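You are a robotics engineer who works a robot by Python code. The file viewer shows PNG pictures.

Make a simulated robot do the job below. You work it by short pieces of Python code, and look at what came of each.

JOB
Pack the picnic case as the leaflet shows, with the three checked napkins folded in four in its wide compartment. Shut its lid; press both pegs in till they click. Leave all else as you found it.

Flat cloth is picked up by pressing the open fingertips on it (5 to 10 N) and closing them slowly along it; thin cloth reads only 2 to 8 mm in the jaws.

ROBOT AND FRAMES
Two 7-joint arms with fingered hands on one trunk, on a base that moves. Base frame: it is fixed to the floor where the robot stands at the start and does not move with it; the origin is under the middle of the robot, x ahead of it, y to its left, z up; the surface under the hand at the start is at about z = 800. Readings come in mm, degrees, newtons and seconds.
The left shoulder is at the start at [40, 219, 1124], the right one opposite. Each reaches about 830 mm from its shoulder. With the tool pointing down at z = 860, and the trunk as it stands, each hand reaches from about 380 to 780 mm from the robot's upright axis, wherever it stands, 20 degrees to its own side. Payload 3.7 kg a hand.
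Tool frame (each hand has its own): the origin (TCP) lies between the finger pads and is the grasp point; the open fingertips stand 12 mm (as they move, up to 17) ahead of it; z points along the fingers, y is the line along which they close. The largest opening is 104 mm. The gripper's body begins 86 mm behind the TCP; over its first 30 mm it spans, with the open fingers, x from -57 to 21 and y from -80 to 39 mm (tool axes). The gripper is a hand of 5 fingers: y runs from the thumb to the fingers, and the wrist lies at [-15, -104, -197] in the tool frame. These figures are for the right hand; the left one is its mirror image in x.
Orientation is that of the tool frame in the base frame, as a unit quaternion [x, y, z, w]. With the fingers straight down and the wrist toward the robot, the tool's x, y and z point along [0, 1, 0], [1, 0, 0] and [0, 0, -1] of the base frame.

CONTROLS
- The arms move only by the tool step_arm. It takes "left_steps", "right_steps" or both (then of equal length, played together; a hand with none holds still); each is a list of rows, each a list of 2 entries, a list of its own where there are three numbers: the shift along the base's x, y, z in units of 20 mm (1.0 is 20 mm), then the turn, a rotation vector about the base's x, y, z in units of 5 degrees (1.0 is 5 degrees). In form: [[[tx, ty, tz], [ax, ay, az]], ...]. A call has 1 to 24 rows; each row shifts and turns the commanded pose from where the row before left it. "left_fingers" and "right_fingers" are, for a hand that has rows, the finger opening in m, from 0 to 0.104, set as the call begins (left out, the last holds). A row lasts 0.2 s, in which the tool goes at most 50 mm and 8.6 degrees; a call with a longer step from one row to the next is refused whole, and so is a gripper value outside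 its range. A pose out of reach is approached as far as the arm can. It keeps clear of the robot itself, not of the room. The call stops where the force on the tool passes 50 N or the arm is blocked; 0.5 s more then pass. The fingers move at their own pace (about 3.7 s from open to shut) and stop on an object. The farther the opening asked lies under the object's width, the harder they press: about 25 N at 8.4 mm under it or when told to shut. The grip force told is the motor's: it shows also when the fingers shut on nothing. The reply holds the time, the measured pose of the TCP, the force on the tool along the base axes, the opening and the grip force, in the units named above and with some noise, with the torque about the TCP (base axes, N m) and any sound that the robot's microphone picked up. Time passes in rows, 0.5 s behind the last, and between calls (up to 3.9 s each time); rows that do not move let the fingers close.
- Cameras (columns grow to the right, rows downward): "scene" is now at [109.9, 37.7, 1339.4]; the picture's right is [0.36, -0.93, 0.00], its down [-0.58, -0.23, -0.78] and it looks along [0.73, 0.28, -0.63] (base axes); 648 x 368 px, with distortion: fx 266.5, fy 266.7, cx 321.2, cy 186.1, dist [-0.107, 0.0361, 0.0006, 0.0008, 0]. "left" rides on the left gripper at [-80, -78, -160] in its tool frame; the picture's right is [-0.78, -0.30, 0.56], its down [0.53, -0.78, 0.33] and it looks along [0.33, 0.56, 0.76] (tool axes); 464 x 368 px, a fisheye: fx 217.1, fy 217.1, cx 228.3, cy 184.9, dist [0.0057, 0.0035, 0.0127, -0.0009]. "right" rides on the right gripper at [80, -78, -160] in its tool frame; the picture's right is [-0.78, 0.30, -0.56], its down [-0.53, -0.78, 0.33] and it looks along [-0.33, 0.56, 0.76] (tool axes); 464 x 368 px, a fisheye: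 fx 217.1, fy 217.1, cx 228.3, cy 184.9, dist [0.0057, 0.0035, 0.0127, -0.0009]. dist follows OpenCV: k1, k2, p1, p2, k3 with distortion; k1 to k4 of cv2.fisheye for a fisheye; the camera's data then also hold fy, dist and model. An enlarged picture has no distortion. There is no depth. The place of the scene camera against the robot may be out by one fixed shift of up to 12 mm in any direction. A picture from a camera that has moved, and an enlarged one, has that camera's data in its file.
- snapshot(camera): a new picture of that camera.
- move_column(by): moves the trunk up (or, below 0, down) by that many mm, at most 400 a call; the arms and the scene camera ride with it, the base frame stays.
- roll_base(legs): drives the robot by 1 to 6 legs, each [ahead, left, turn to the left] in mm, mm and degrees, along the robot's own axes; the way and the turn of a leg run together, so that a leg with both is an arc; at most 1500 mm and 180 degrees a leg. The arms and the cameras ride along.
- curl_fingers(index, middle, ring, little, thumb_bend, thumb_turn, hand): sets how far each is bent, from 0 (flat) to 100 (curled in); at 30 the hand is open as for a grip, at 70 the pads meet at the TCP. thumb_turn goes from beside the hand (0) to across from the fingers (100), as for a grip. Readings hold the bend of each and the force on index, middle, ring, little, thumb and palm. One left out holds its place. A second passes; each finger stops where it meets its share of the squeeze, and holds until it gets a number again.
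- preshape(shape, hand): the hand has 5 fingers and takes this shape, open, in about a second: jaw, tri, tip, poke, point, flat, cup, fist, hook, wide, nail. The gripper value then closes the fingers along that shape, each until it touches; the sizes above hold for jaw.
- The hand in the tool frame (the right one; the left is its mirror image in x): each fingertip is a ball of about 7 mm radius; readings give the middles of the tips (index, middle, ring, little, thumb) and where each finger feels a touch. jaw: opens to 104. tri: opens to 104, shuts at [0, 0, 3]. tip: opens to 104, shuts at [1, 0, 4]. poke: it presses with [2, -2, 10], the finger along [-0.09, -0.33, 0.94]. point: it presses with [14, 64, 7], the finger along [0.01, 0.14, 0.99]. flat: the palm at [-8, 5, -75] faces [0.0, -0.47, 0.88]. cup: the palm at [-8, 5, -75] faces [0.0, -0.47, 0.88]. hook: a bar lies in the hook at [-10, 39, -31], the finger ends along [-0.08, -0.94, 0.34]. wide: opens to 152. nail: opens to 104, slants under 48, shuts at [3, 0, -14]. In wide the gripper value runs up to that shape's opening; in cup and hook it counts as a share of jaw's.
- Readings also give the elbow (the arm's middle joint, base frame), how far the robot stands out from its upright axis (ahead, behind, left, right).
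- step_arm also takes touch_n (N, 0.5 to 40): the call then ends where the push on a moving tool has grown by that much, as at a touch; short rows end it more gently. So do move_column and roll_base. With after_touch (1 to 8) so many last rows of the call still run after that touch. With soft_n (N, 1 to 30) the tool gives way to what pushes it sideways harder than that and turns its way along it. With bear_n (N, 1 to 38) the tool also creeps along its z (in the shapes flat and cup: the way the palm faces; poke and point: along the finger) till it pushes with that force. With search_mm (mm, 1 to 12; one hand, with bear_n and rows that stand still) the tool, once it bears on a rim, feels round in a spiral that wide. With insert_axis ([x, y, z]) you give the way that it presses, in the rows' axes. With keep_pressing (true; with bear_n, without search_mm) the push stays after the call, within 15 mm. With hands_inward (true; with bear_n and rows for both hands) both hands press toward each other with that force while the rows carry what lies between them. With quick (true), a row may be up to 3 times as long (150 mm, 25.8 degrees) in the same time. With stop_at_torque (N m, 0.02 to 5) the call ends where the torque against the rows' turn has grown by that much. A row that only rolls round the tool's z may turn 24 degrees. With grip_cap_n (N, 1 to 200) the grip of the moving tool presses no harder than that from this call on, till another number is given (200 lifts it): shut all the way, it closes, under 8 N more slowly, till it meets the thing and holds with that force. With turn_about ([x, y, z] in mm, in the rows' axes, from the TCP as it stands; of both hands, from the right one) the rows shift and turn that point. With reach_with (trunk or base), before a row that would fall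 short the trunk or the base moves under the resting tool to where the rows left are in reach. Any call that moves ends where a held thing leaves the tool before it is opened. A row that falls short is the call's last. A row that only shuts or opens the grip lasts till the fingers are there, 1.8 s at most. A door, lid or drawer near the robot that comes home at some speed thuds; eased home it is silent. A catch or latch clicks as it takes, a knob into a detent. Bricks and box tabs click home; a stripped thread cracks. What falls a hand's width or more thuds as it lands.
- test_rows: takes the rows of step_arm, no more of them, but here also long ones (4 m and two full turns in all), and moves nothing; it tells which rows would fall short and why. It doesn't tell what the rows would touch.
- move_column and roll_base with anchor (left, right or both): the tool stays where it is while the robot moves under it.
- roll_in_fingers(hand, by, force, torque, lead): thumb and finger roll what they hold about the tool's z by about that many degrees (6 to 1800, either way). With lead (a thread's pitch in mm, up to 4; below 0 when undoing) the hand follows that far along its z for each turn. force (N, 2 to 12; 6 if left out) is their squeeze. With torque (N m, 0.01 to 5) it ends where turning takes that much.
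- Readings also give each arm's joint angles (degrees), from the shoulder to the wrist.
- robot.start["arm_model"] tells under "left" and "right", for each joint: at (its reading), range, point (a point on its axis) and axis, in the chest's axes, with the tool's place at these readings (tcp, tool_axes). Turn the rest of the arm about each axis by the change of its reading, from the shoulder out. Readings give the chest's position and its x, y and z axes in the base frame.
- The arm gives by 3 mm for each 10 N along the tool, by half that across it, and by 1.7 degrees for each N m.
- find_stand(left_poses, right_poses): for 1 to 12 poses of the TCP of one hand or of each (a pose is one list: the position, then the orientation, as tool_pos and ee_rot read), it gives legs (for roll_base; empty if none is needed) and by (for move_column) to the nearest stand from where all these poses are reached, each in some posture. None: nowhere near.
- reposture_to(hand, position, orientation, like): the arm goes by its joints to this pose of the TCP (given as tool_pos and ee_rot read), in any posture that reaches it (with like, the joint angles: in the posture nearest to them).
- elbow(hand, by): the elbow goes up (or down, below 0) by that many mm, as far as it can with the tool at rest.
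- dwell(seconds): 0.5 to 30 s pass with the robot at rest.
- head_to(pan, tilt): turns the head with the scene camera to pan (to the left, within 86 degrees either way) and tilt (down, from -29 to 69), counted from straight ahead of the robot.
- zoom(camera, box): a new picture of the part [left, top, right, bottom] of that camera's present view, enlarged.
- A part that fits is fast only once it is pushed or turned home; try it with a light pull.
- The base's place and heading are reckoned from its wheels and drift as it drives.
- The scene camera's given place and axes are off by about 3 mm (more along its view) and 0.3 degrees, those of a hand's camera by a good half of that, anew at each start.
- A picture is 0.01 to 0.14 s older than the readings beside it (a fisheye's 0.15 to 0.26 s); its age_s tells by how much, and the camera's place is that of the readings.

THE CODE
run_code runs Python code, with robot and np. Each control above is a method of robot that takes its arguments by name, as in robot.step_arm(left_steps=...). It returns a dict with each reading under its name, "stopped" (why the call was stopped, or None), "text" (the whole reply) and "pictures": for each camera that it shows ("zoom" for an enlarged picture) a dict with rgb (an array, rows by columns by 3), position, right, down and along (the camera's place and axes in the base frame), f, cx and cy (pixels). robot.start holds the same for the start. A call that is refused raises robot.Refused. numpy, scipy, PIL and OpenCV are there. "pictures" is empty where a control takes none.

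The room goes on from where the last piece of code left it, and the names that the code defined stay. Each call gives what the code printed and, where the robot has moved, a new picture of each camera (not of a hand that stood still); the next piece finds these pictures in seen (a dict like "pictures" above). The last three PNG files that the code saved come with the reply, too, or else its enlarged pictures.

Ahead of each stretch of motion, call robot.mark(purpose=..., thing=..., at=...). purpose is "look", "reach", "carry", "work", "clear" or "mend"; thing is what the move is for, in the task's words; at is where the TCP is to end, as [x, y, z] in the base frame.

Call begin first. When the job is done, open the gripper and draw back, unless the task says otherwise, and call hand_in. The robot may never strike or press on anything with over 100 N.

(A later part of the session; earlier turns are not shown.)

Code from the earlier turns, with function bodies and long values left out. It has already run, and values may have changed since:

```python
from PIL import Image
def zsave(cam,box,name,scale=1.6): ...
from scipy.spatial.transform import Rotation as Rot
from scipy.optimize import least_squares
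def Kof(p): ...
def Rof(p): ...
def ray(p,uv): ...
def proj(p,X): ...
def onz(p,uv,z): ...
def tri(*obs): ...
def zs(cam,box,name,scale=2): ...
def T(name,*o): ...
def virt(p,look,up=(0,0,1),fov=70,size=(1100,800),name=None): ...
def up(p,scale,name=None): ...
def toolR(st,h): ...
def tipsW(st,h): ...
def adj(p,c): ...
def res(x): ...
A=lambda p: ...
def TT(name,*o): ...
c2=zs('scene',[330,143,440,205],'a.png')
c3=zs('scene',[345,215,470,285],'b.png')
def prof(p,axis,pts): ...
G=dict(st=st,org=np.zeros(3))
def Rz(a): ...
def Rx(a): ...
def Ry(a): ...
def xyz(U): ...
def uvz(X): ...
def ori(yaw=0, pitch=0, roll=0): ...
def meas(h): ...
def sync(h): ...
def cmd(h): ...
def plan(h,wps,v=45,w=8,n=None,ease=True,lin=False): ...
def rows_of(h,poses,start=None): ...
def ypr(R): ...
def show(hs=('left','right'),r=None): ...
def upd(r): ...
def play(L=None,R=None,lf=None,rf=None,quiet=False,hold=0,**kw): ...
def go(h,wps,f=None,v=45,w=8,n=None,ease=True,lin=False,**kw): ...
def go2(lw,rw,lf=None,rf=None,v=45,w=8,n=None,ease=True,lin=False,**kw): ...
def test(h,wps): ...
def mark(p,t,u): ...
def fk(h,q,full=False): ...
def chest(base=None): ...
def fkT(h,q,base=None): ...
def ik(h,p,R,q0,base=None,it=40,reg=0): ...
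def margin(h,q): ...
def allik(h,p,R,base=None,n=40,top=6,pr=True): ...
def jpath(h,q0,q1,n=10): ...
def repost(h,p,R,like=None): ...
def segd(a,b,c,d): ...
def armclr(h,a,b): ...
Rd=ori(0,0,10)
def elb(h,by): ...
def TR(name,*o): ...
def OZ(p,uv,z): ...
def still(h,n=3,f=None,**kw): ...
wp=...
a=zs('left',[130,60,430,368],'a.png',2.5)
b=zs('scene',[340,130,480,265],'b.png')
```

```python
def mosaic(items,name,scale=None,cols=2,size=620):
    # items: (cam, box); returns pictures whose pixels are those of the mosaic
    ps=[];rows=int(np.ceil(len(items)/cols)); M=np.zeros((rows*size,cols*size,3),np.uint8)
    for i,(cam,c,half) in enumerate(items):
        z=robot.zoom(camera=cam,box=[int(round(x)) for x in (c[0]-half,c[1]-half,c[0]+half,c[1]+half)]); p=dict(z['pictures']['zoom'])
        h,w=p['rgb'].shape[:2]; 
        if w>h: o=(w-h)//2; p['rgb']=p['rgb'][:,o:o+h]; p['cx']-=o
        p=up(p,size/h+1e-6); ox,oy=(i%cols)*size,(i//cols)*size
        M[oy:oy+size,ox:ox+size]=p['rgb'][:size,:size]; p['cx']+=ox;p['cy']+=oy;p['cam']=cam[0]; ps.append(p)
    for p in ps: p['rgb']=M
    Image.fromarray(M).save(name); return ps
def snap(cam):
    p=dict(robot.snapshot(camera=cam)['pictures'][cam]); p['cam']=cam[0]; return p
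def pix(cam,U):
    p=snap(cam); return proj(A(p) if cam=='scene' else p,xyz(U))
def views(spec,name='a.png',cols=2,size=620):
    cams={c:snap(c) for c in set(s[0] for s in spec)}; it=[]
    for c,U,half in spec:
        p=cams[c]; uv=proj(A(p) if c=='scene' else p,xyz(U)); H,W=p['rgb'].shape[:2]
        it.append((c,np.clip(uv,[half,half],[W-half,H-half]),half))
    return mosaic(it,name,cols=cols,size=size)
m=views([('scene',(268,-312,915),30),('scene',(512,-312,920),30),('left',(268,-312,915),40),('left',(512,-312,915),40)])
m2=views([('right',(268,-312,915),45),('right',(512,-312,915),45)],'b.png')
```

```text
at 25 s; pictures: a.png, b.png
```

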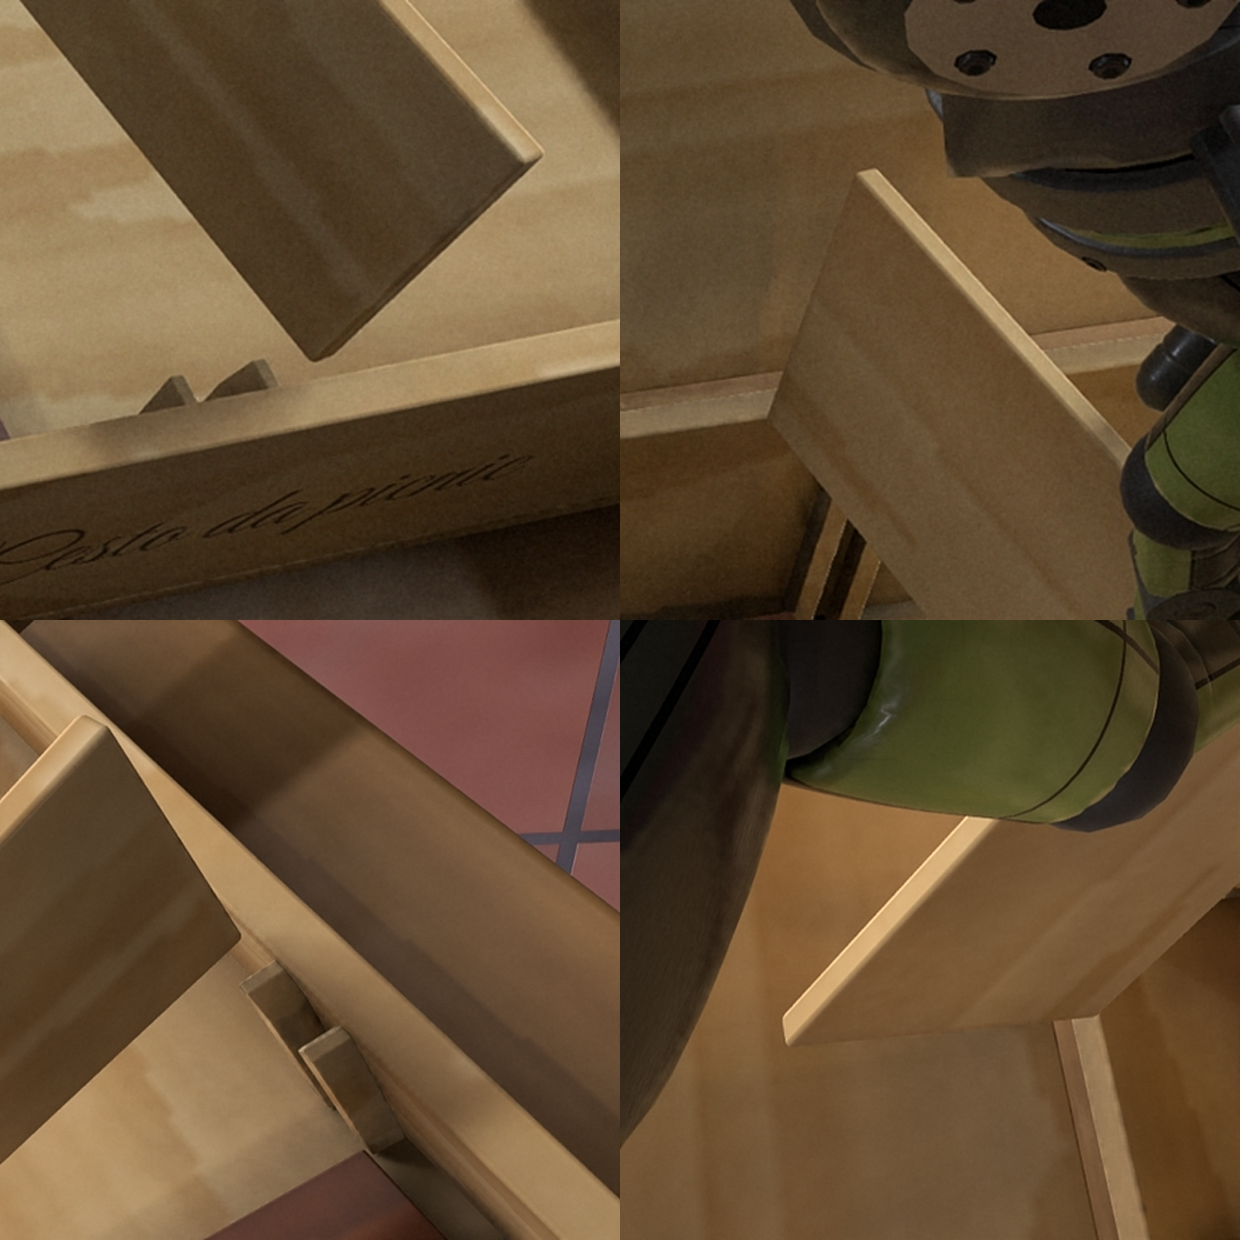

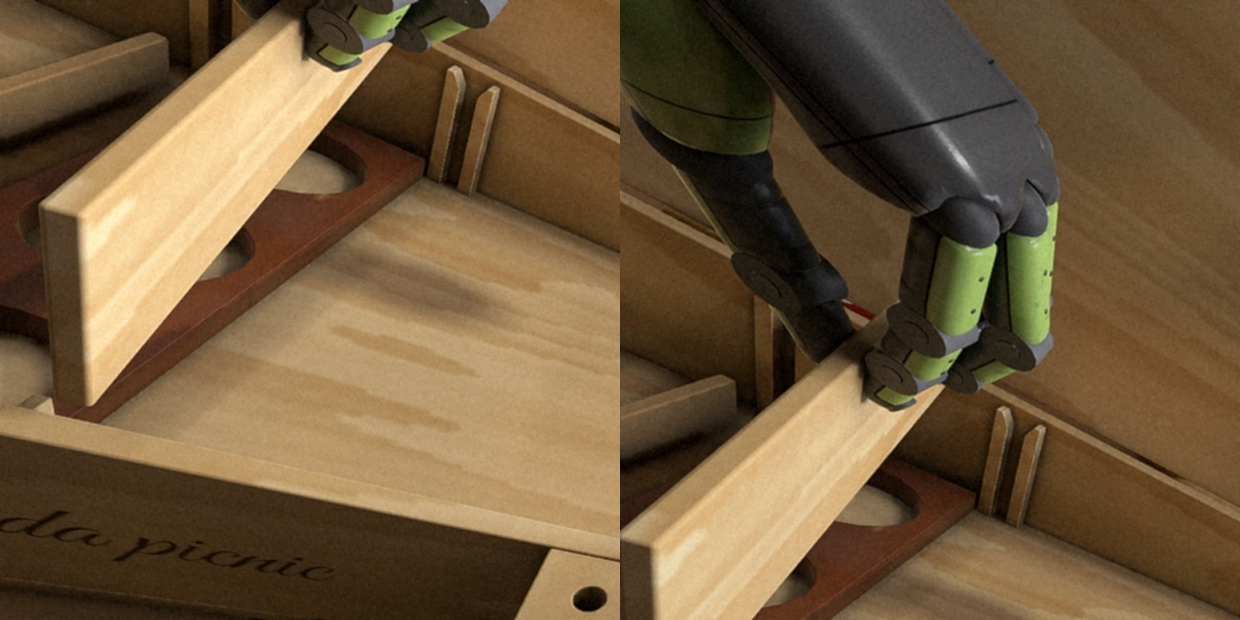

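```python
nt=TR('near top',(m[0],(535,160)),(m[2],(92,720)))
nb=TR('near bot(left face)',(m[0],(312,360)),(m[2],(241,938)))
ft=TR('far top',(m[1],(868,171)),(m[3],(786,1032)))
ra=TR('rib a',(m[0],(177,377)),(m[2],(302,1053)))
rb=TR('rib b',(m[0],(258,361)),(m[2],(244,985)))
TR('near top R',(m[0],(535,160)),(m2[0],(63,210)))
TR('near bot R',(m[0],(320,358)),(m2[0],(73,403)))
TR('back rib a',(c2,(857,66)),(m2[0],(455,68)))
TR('back rib b',(c2,(931,54)),(m2[0],(494,88)))
print('far bot',OZ(m[1],(768,417),nb[2]),OZ(m[1],(768,417),nb[2]+3))
TR('BL',(a,(385,872)),(b,(196,136)))
TR('holeL',(a,(998,530)),(c3,(626,521)))
print(G['st']['left_fingertips'])
```

```text
near top [ 266.  -331.8  959.7] [0.4 0.4]
near bot(left face) [ 266.3 -325.4  892. ] [0.9 0.9]
far top [ 522.5 -292.6  952.6] [1.1 1.1]
rib a [ 271.4 -305.8  882.8] [1.2 1.2]
rib b [ 270.7 -320.7  885. ] [1.2 1.2]
near top R [ 269.  -334.   958.6] [2.4 2.4]
near bot R [ 270.5 -330.6  886.8] [1.8 1.8]
back rib a [ 518.6 -305.8  886.7] [3.8 3.8]
back rib b [ 519.2 -322.2  886.4] [3.7 3.7]
far bot [ 513.3 -280.7  892. ] [ 510.5 -278.9  895. ]
BL [ 530.9 -126.9  878.2] [3.3 3.3]
holeL [ 240.2 -200.4  884. ] [1.3 1.3]
[[-6.1, 7.9, 5.2], [11.4, 5.9, 3.2], [27.4, 3.2, 1.4], [43.3, 2.3, -12.1], [-1.9, -7.7, 3.0]]
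at 25 s; pictures: none, as the robot has not moved
```

```python
DL,DH,DT=247.,69.5,5.5
def fitbox(obs,x0):
    def rs(x):
        R=Rot.from_rotvec(x[3:6],degrees=True).as_matrix(); out=[]
        for p,uv,loc in obs:
            q=A(p) if p['cam']=='s' else p; X=xyz(x[:3]+R@np.array(loc,float)); v=ray(q,uv); d=X-q['position']; out+=list((d-v*(d@v))*(1 if p['cam']=='s' else .6))
        return np.array(out)
    s=least_squares(rs,np.r_[x0,0,0,0]); print('centre',s.x[:3],'rot',s.x[3:],'res',np.linalg.norm(rs(s.x).reshape(-1,3),axis=1))
    return s.x[:3],Rot.from_rotvec(s.x[3:6],degrees=True).as_matrix()
c,Rb=fitbox([(m[0],(535,160),(-DL/2,0,DH/2)),(m[2],(92,720),(-DL/2,0,DH/2)),(m[0],(320,358),(-DL/2,0,-DH/2)),(m[2],(241,938),(-DL/2,DT/2,-DH/2)),(m[1],(868,171),(DL/2,0,DH/2)),(m[3],(786,1032),(DL/2,0,DH/2)),(m[1],(768,417),(DL/2,DT/2,-DH/2))],[390,-311,925])
def moveobj(h,c,Rb,c2_,R2=np.eye(3)):
    p,R=cmd(h); D=R2@Rb.T; return (np.array(c2_,float)+D@(p-c),D@R)
tg=moveobj('left',c,Rb,(390.3,-311.8,892+DH/2)); print(tg[0],ypr(tg[1]))
go('left',[tg],v=15,w=4)
m=views([('scene',(268,-312,915),30),('scene',(512,-312,920),30),('left',(268,-312,915),40),('left',(512,-312,915),40)])
print(G['st']['left_fingertips'])
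```

```text
centre [ 388.5 -307.3  926.3] rot [ 3.5 -1.  11. ] res [0.3 0.7 0.4 1.3 1.3 2.8 0.9]
[ 391.6 -314.4  948.6] [-100.4    3.6    9.3]
>> None | left joints allow a turn about the tool's z of: [70.0, -130.0]
L [ 390.4 -315.9  950.1] ypr [-100.6    3.7    9.6] d [-1.2 -1.4  1.5] F [-0.4 -0.2 -0.7] Tq [0.01, -0.06, 0.04] op 0.0 grip 25.3 [18.2, 4.9, 4.0, 0.0, 27.0, 0.0] elb [ 416.   95. 1183.] q [102, 7, -102, 86, 94, -40, -2]
[[-6.1, 7.9, 5.2], [12.7, 6.0, 2.9], [27.3, 4.4, 0.4], [43.3, 2.3, -12.1], [0.9, -8.0, 3.7]]
at 26 s; pictures: scene, left, a.png
```

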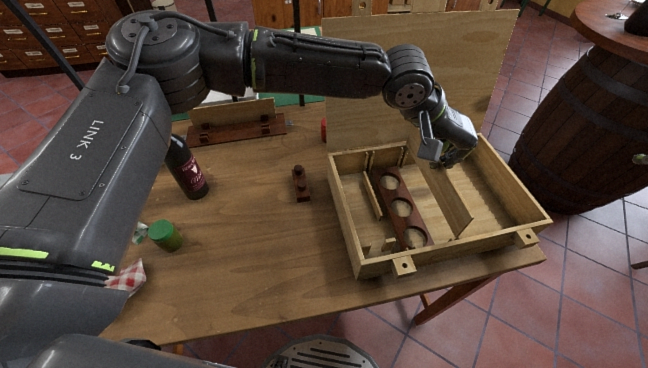

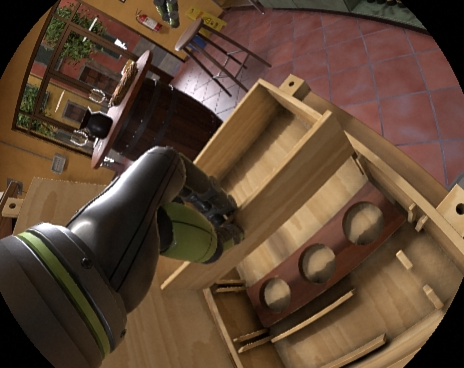

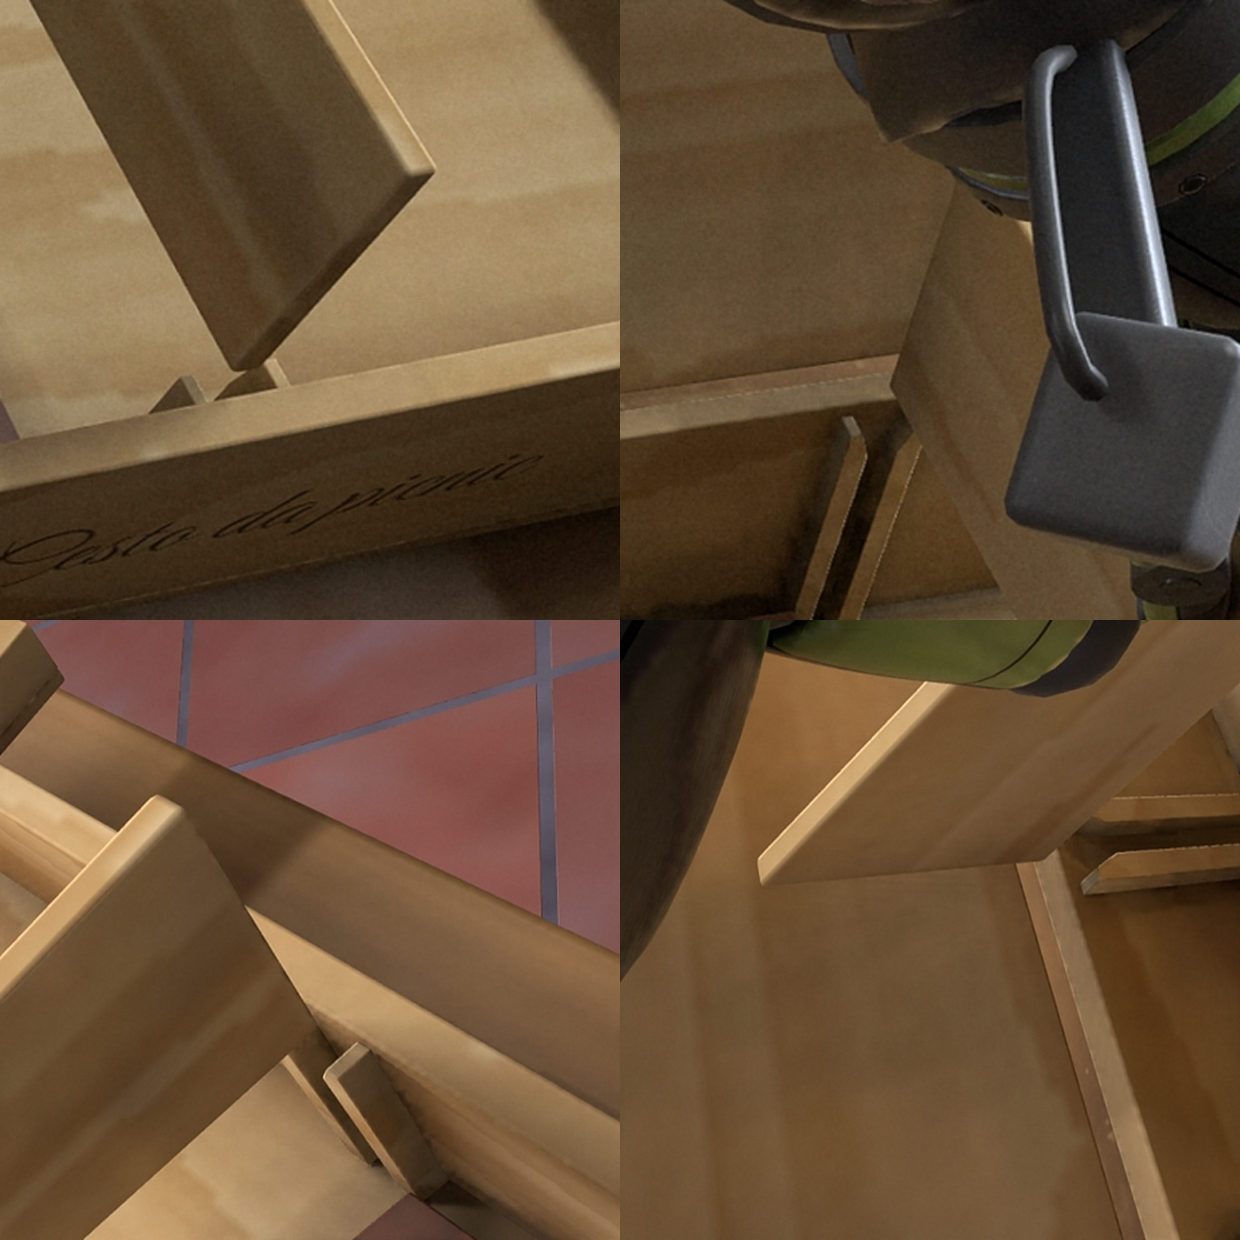

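```python
TR('near top',(m[0],(424,175)),(m[2],(168,802)))
TR('near bot',(m[0],(233,370)),(m[2],(318,1030)))
TR('rib a',(m[0],(186,376)),(m[2],(327,1076)))
TR('far bot',(m[1],(891,387)),(m[3],(1040,861)))
TR('back rib a',(m[1],(847,418)),(m[3],(1084,888)))
print(OZ(m[1],(891,387),893),OZ(m[1],(847,418),884),OZ(m[3],(1040,861),893),OZ(m[3],(1084,888),884))
c,Rb=fitbox([(m[0],(424,175),(-DL/2,0,DH/2)),(m[2],(168,802),(-DL/2,0,DH/2)),(m[0],(245,369),(-DL/2,0,-DH/2)),(m[2],(318,1030),(-DL/2,DT/2,-DH/2)),(m[3],(760,872),(DL/2,0,DH/2)),(m[1],(891,387),(DL/2,DT/2,-DH/2)),(m[3],(1040,861),(DL/2,DT/2,-DH/2))],[390,-311,925])
```

```text
near top [ 266.7 -310.1  961.2] [0.3 0.3]
near bot [ 267.4 -307.6  893.2] [0.5 0.5]
rib a [ 271.3 -304.4  884.6] [0.8 0.8]
far bot [ 543.2 -330.9  863.5] [1.1 1.1]
back rib a [ 547.6 -324.8  848.7] [2.1 2.1]
[ 516.2 -312.2  893. ] [ 516.9 -303.9  884. ] [ 510.5 -314.3  893. ] [ 509.2 -306.9  884. ]
centre [ 391.  -313.7  925.9] rot [ 0.2 -0.4 -1.2] res [0.4 0.6 0.5 0.9 1.6 2.  1.9]
at 26 s; pictures: none, as the robot has not moved
```

```python
p,R=cmd('left'); R=Rz(1.1)@R; p=p+[-0.3,0.3,0]
mark('carry','first divider',p+[0,0,-78])
go('left',[(p+[0,0,-3],R),p+[0,0,-82]],v=5,w=1,ease=False,lin=True,touch_n=12)
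m=views([('scene',(268,-312,880),30),('scene',(512,-312,870),30),('left',(268,-312,880),40),('left',(512,-312,870),40)])
```

```text
>> None | left joints allow a turn about the tool's z of: [0.0, 0.0]
L [ 389.5 -315.7  868. ] ypr [-99.4   3.7   9.5] d [-1.8 -1.6  1.4] F [-0.5 -1.   1.6] Tq [0.05, -0.07, 0.09] op 0.0 grip 25.2 [18.9, 4.8, 3.7, 0.1, 26.5, 0.0] elb [ 417.   85. 1144.] q [95, 6, -108, 85, 84, -32, 5]
at 30 s; pictures: scene, left, a.png
```

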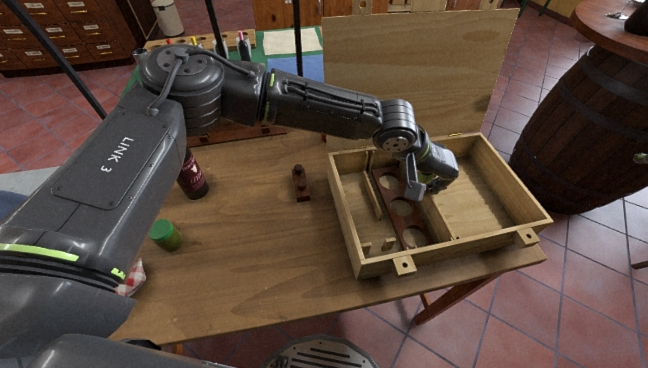

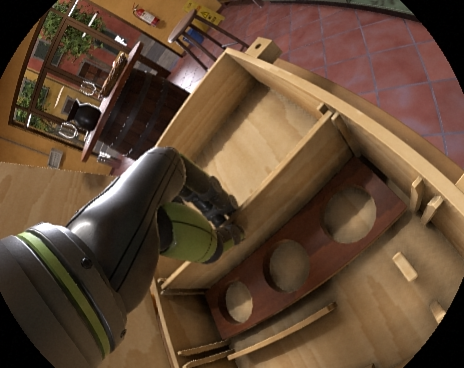

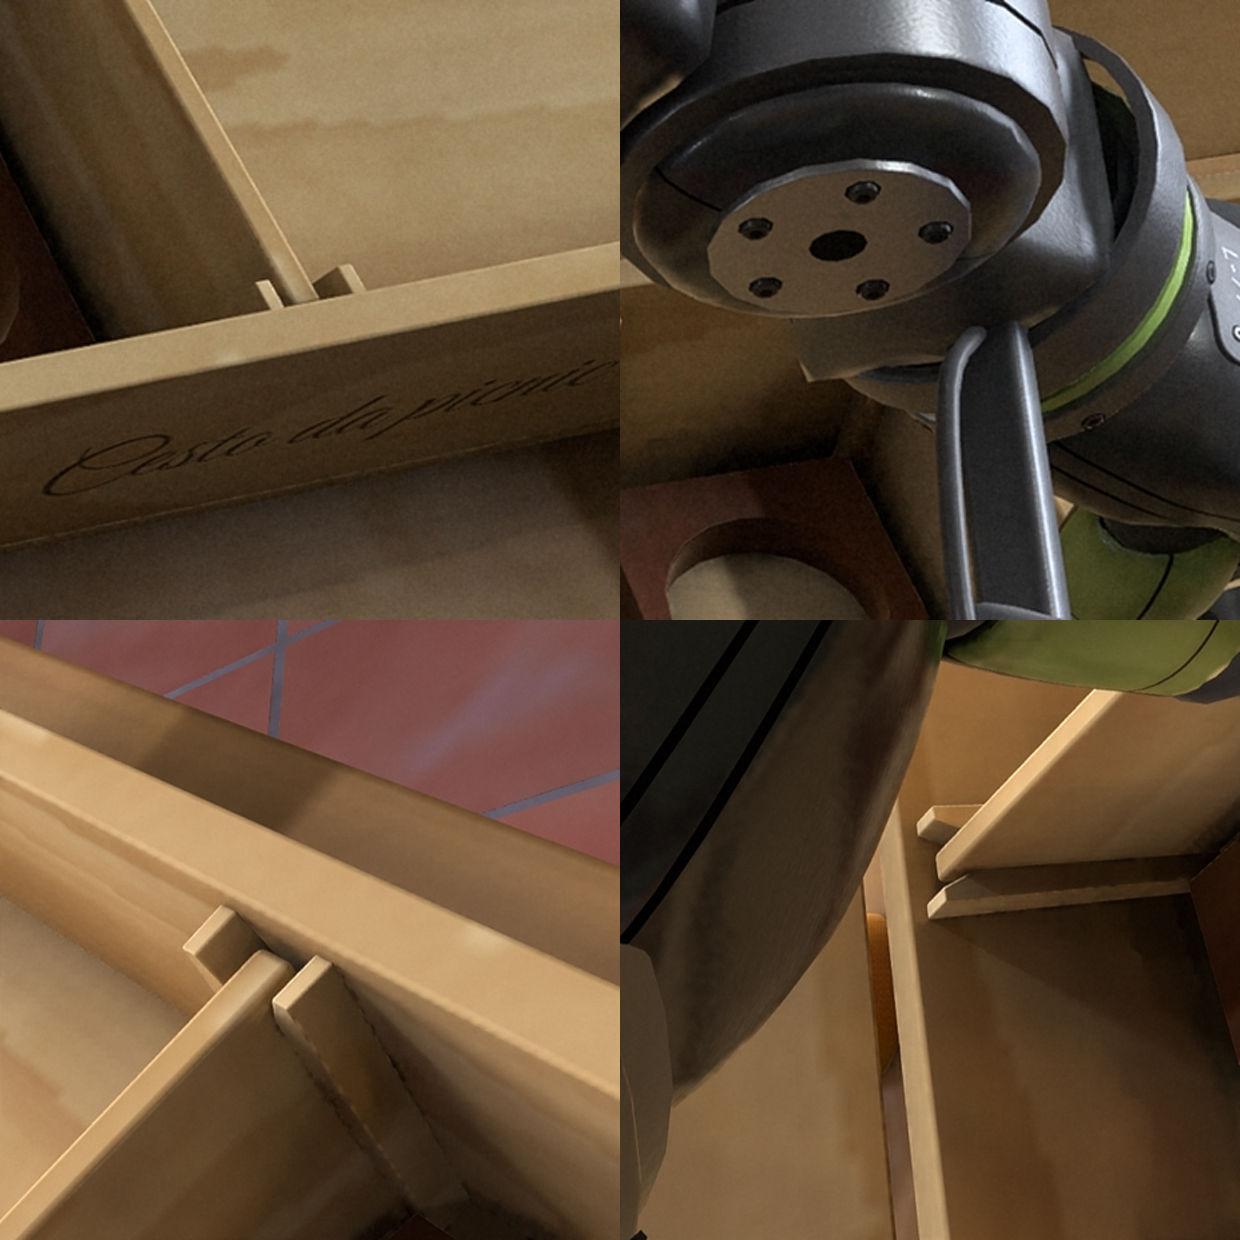

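```python
p,R=cmd('left')
mark('work','first divider',p+[0,0,-4])
go('left',[p+[0,0,-7]],v=1.8,ease=False,touch_n=9)
```

```text
>> stopped in row 4 (left hand): the force on the tool changed by as much as was asked; the commanded pose now lies on the row's line, as far along as the tool got | left joints allow a turn about the tool's z of: [0.0, 0.0] | stopped in row 4 (left hand): the force on the tool changed by as much as was asked; the commanded pose now lies on the row's line, as far along as the tool got
L [ 390.1 -315.8  868. ] ypr [-99.3   3.7   9.5] d [0. 0. 0.] F [-1.1 -0.7  2.5] Tq [0.01, -0.1, 0.15] op 0.0 grip 24.9 [19.6, 4.4, 2.5, 0.0, 25.8, 0.1] elb [ 417.   85. 1143.] q [95, 6, -108, 85, 83, -32, 5]
at 32 s; pictures: scene
```

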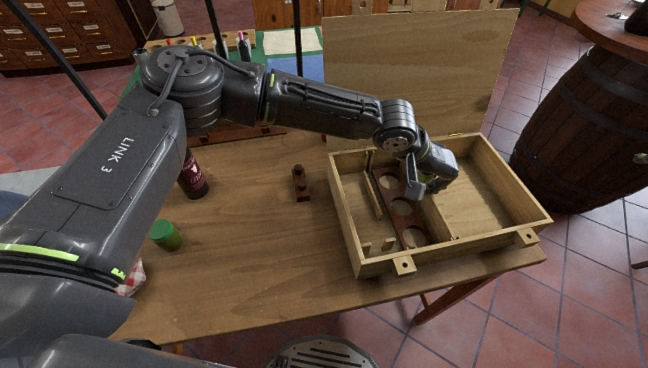

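```python
p,R=cmd('left')
mark('clear','first divider',p+[0,0,70])
still('left',2,f=30,quiet=True)
Rd=ori(0,0,13)
mark('reach','second divider',(783,104,866))
go('left',[(p+[0,0,50],R),((400,-220,975),ori(-90,0,10)),((480,-40,990),ori(-60,0,12)),((660,50,1000),ori(-20,0,13)),((778,100,975),Rd),((783.5,104,940),Rd)],f=30)
print(armclr('left',(546,200,807),(546,200,1040)))
a=zs('left',[190,100,400,290],'a.png',2); a['cam']='l'
```

```text
>> None | left joints allow a turn about the tool's z of: [0.0, 0.0]
>> None | left joints allow a turn about the tool's z of: [40.0, -40.0]
L [783.8 105.3 938.9] ypr [ 0.1 -0.1 12.8] d [ 0.3  1.3 -1.1] F [ 0.  -0.2  0.3] Tq [0.03, 0.02, 0.02] op 28.3 grip 0.2 [0.0, 0.0, 0.1, 0.0, 0.0, 0.1] elb [ 429.  227. 1172.] q [102, 31, -117, 49, 77, -60, 43]
(125, 203)
at 37 s; pictures: scene, left, a.png
```

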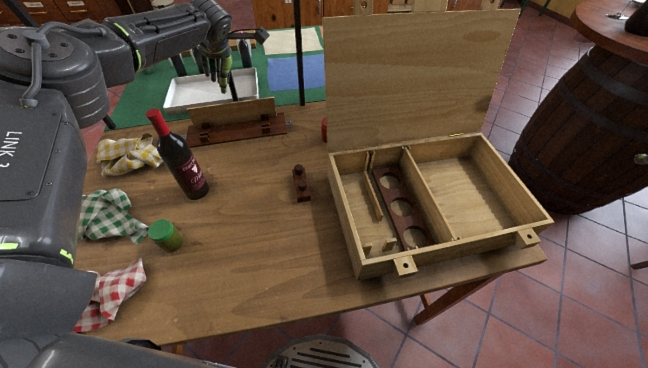

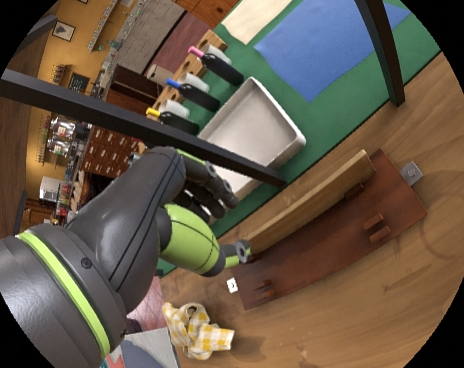

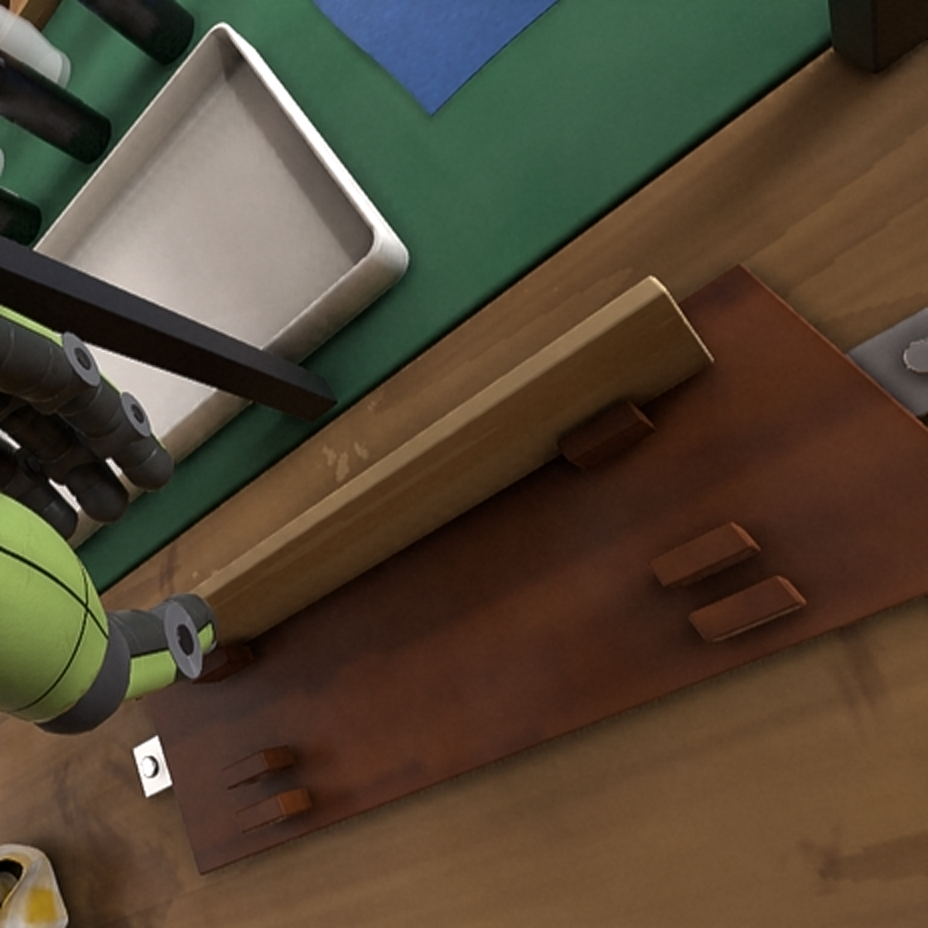

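```python
q=OZ(a,[(657,282),(400,457),(210,588)],884); print(q)
uu=q[:,0].mean()
go('left',[(uu,q[0,1]+123.5,900),(uu,q[0,1]+123.5,868)],v=25,quiet=True)
show(['left']); print(armclr('left',(546,200,807),(546,200,1040)))
assert not G['last']['stopped'] and np.linalg.norm(G['st']['left_force'])<4
still('left',2,f=0); print(G['st']['left_fingertips'])
p,R=cmd('left')
Re=ori(-97,2,12.5)
wp=[(p+[0,0,38],R),(p+[-5,0,100],R),((635,35,985),ori(-35,0,13)),((460,-25,975),ori(-85,0,13)),((385,-130,968),Re),((388,-210,960),Re),((391,-225,949),Re)]
mark('carry','second divider',(391,-225,868))
go('left',wp[:1],v=20,ease=False,quiet=True)
if not G['last']['stopped']: go('left',wp[1:])
print(G['st']['left_fingertips'])
m=views([('scene',(268,-223,915),30),('scene',(512,-223,920),30),('left',(268,-223,915),45),('left',(512,-223,915),45)])
```

```text
[[787.2 -21.  884. ]
 [787.5  52.8 884. ]
 [787.3 132.5 884. ]]
>> None | left joints allow a turn about the tool's z of: [40.0, -30.0]
L [787.6 103.4 867. ] ypr [ 0.1 -0.1 12.8] d [ 0.2  0.9 -1. ] F [-0.2 -0.1  0. ] Tq [0.03, -0.04, 0.02] op 28.3 grip 0.0 [0.0, 0.0, 0.0, 0.2, 0.1, 0.0] elb [ 434.  215. 1136.] q [95, 29, -119, 45, 76, -53, 46]
(82, 188)
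>> None | left joints allow a turn about the tool's z of: [40.0, -30.0]
L [787.4 102.9 867.7] ypr [-0.1 -0.  12.9] d [ 0.   0.4 -0.3] F [-0.4 -0.9  0.5] Tq [0.07, -0.03, -0.19] op 0.0 grip 25.2 [11.0, 8.5, 5.2, 0.0, 24.6, 0.0] elb [ 434.  215. 1137.] q [95, 29, -119, 45, 76, -53, 46]
[[-3.0, 5.8, 2.5], [10.8, 5.8, 3.8], [28.3, 4.9, 0.2], [42.9, 1.9, -12.6], [-0.7, -8.1, 2.8]]
>> None | left joints allow a turn about the tool's z of: [40.0, -40.0]
>> None | left joints allow a turn about the tool's z of: [170.0, -160.0]
L [ 391.2 -224.4  947.8] ypr [-96.9   1.7  12.2] d [ 0.2  0.6 -1.2] F [-0.4  0.1 -0.5] Tq [0.0, -0.05, 0.03] op 0.0 grip 24.6 [12.8, 10.4, 3.6, 0.0, 26.6, 0.1] elb [ 422.  172. 1212.] q [108, 21, -108, 107, 82, -39, 14]
[[-4.8, 6.5, 3.7], [9.9, 5.4, 4.3], [28.1, 1.4, 0.0], [42.9, 1.9, -12.6], [2.1, -9.0, 3.1]]
at 46 s; pictures: scene, left, a.png
```

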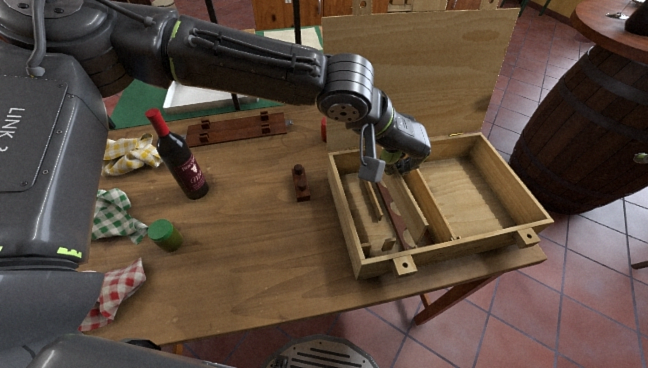

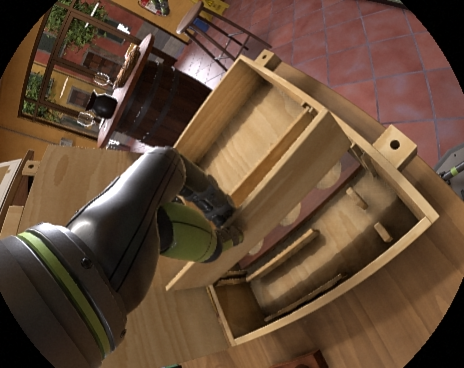

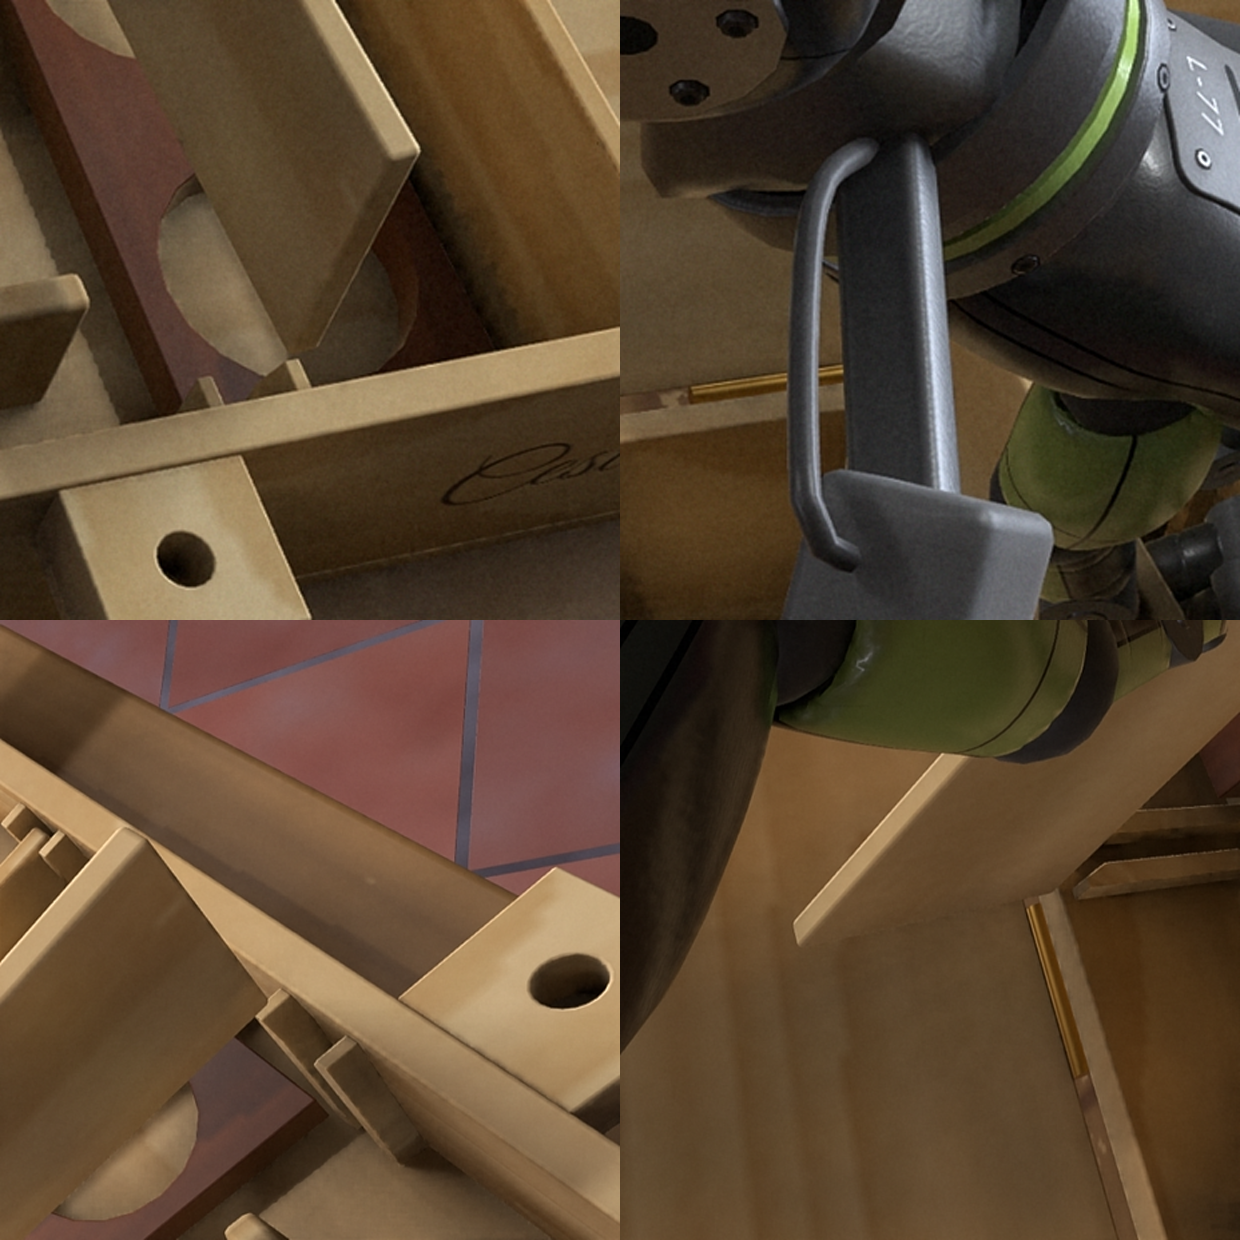

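```python
TR('near top',(m[0],(404,158)),(m[2],(133,833)))
TR('near bot',(m[0],(293,353)),(m[2],(268,1001)))
TR('rib a',(m[0],(204,377)),(m[2],(317,1063)))
TR('rib b',(m[0],(292,361)),(m[2],(258,1014)))
print('far',OZ(m[3],(1056,889),893),OZ(m[3],(1075,892),884))
c,Rb=fitbox([(m[0],(404,158),(-DL/2,0,DH/2)),(m[2],(133,833),(-DL/2,0,DH/2)),(m[0],(304,351),(-DL/2,0,-DH/2)),(m[2],(268,1001),(-DL/2,DT/2,-DH/2)),(m[3],(796,934),(DL/2,0,DH/2)),(m[3],(1056,889),(DL/2,DT/2,-DH/2))],[390,-223,925])
m2=views([('right',(268,-223,915),35),('right',(512,-223,915),35)],'b.png')
```

```text
near top [ 269.  -225.6  962. ] [0.4 0.4]
near bot [ 268.2 -227.   895.4] [0.4 0.4]
rib a [ 270.7 -214.8  886.4] [0.3 0.3]
rib b [ 270.1 -230.3  887.2] [0.2 0.2]
far [ 504.3 -215.4  893. ] [ 508.  -215.6  884. ]
centre [ 392.4 -224.   923.6] rot [-3.9  1.6  2.1] res [0.6 0.7 1.3 0.1 0.1 0.7]
at 46 s; pictures: b.png
```

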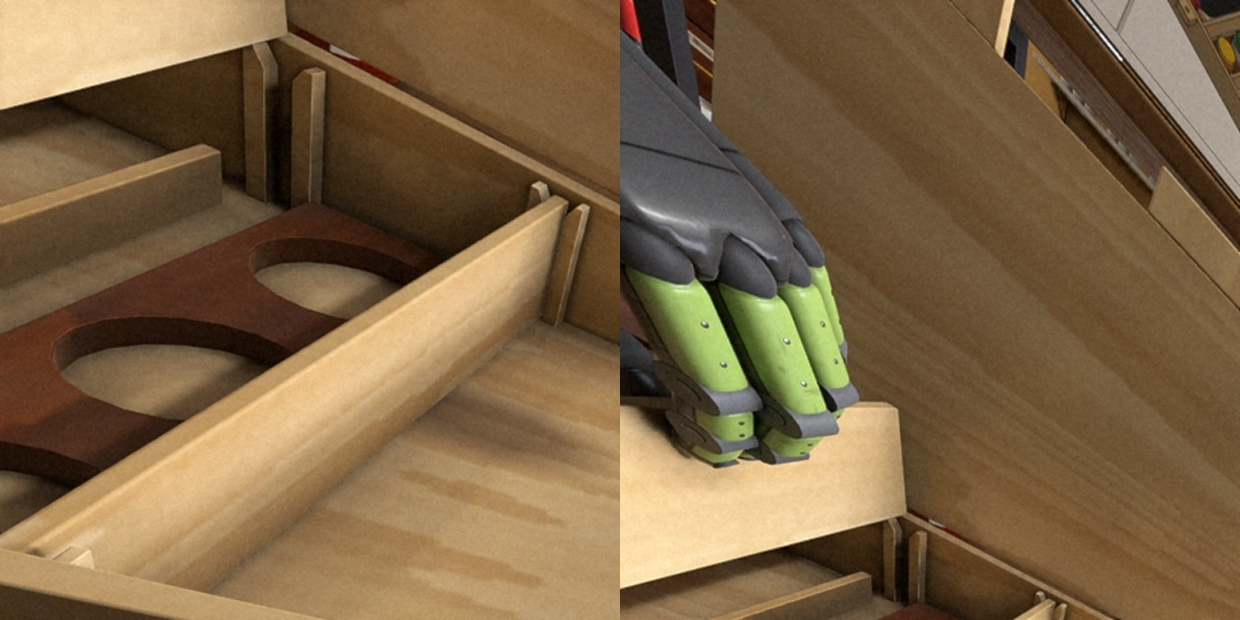

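```python
TR('far bot',(m2[0],(287,37)),(m[3],(1056,889)))
TR('back rib a',(m2[0],(258,44)),(m[3],(1075,892)))
tg=moveobj('left',c,Rb,(390.5,-223,891+DH/2)); print(tg[0],ypr(tg[1]))
go('left',[tg],v=10,w=2)
m=views([('scene',(268,-223,915),30),('right',(512,-223,870),25),('left',(268,-223,915),45),('left',(512,-223,915),45)])
print(G['st']['left_fingertips'])
```

```text
far bot [ 519.  -221.5  889.9] [7.7 7.7]
back rib a [ 513.4 -217.8  886.3] [5.5 5.5]
[ 388.4 -225.7  951. ] [-100.    -2.2   13.5]
>> None | left joints allow a turn about the tool's z of: [170.0, -160.0]
L [ 388.3 -226.   950.1] ypr [-99.8  -2.1  13.1] d [-0.1 -0.4 -0.9] F [-0.4  0.1 -0.3] Tq [-0.0, -0.06, 0.02] op 0.0 grip 25.1 [12.5, 10.3, 3.4, 0.0, 26.0, 0.0] elb [ 420.  159. 1218.] q [109, 18, -107, 105, 86, -42, 9]
[[-4.8, 6.5, 3.7], [9.9, 5.4, 4.3], [28.1, 1.4, 0.0], [42.9, 1.9, -12.6], [2.1, -9.0, 3.1]]
at 47 s; pictures: scene, left, a.png
```

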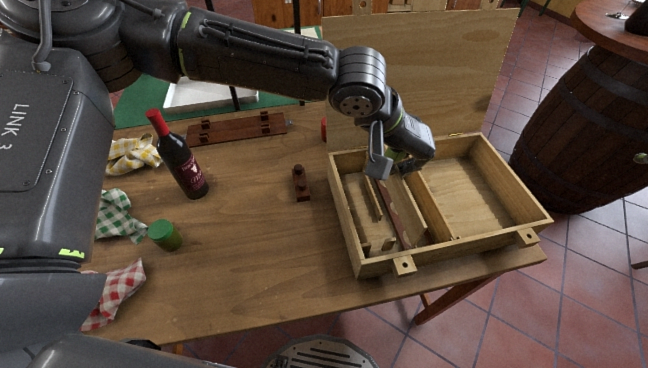

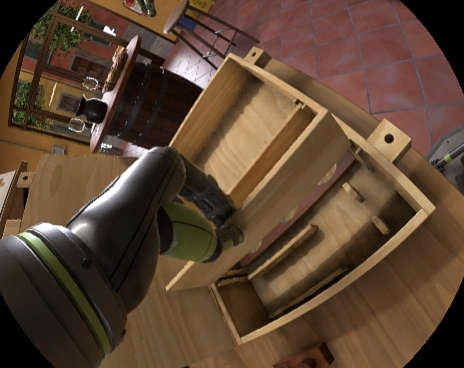

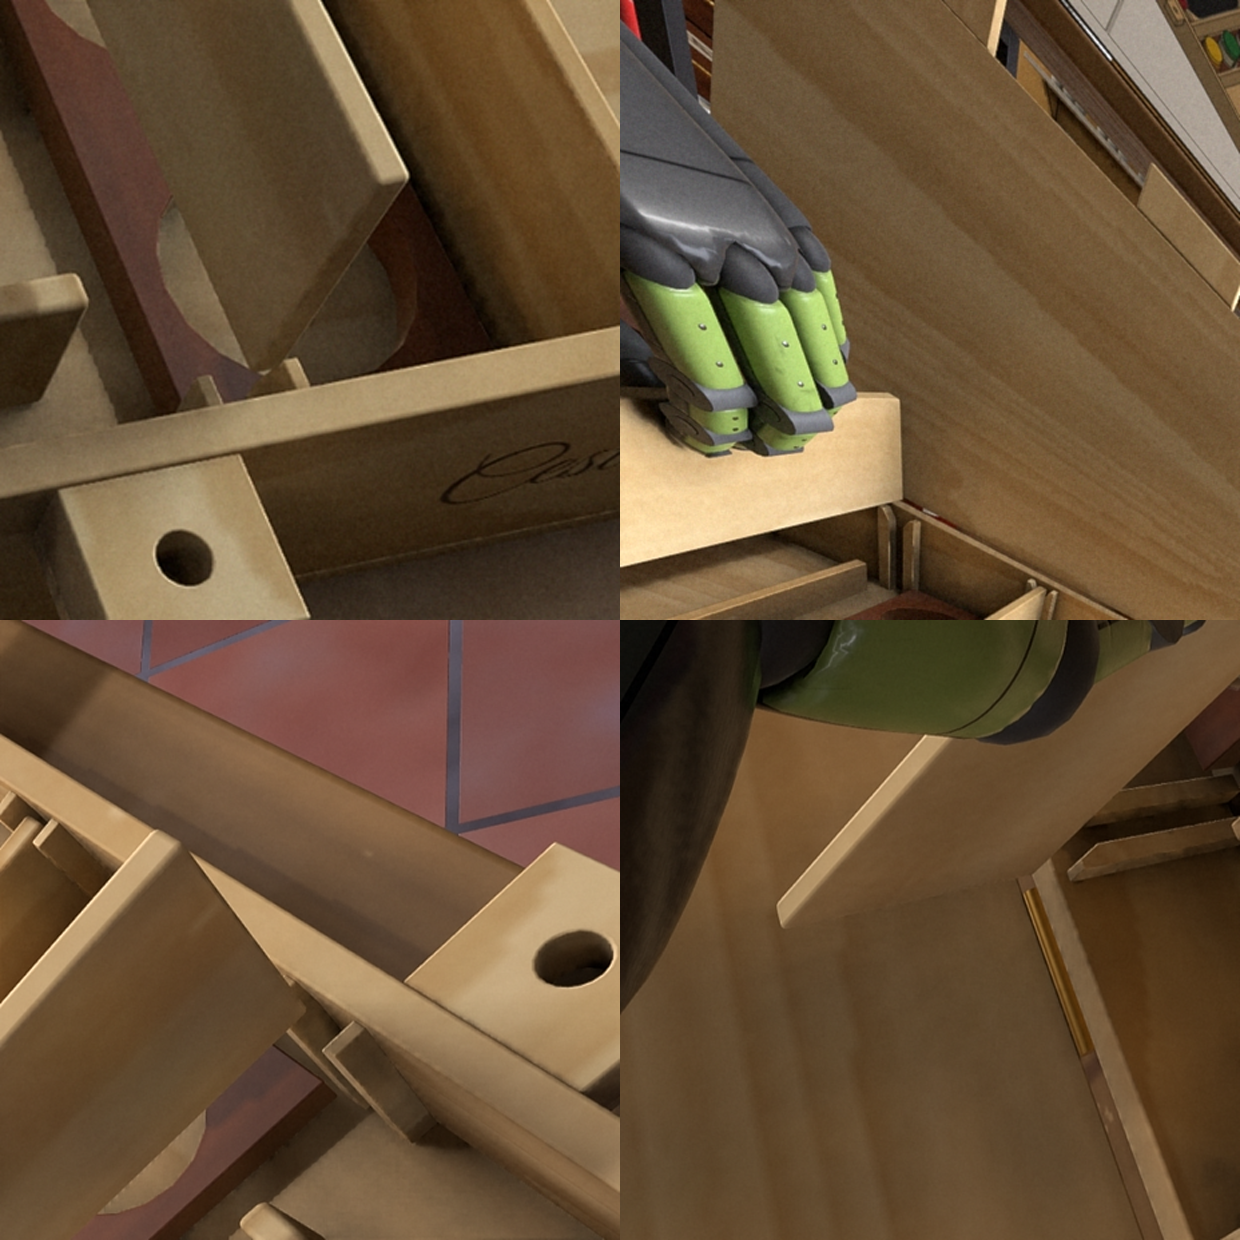

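```python
nt=TR('near top',(m[0],(394,182)),(m[2],(166,835)))
nb=TR('near bot',(m[0],(252,372)),(m[2],(304,1013)))
ra=TR('rib a',(m[0],(203,376)),(m[2],(324,1050)))
fb=TR('far bot',(m[1],(898,499)),(m[3],(1037,873)))
fa=TR('back rib a',(m[1],(884,505)),(m[3],(1070,875)))
e1=nb[1]-2.75-(ra[1]-7.8); e2=fb[1]-1.5-(fa[1]-8); print(e1,e2,nb[0]-ra[0],fb[0]-fa[0],fb[2]-fa[2])
if abs(e1)<3 and abs(e2)<3.2:
    p,R=cmd('left'); R=Rz(-np.degrees((e2-e1)/247)*.7)@R; p=p+[0,-(e1+e2)/2*.7,0]
    mark('carry','second divider',p+[0,0,-82])
    go('left',[(p+[0,0,-3],R),p+[0,0,-88]],v=5,w=1,ease=False,lin=True,touch_n=9)
    m=views([('scene',(268,-223,880),30),('right',(512,-223,870),25),('left',(268,-223,880),40),('left',(512,-223,870),40)])
```

```text
near top [ 265.6 -223.   961.5] [0. 0.]
near bot [ 267.1 -220.4  893.1] [0.1 0.1]
rib a [ 269.8 -214.2  888.5] [0.5 0.5]
far bot [ 516.3 -222.7  895.8] [6.8 6.8]
back rib a [ 511.2 -218.5  889.1] [5.9 5.9]
-1.1750941979794618 2.3475729329040007 -2.755986950271847 5.018007590452839 6.726254214394544
>> stopped in row 18 (left hand): the force on the tool changed by as much as was asked; the commanded pose now lies on the row's line, as far along as the tool got | left joints allow a turn about the tool's z of: [170.0, -160.0] | stopped in row 18 (left hand): the force on the tool changed by as much as was asked; the commanded pose now lies on the row's line, as far along as the tool got
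L [ 389.1 -226.8  867.3] ypr [-100.6   -2.1   13.6] d [0. 0. 0.] F [-1.5  0.4  0.8] Tq [0.04, -0.05, 0.0] op 0.0 grip 24.4 [12.4, 8.4, 3.9, 0.1, 25.2, 0.1] elb [ 428.  145. 1175.] q [101, 16, -113, 104, 72, -36, 16]
at 51 s; pictures: scene, left, a.png
```

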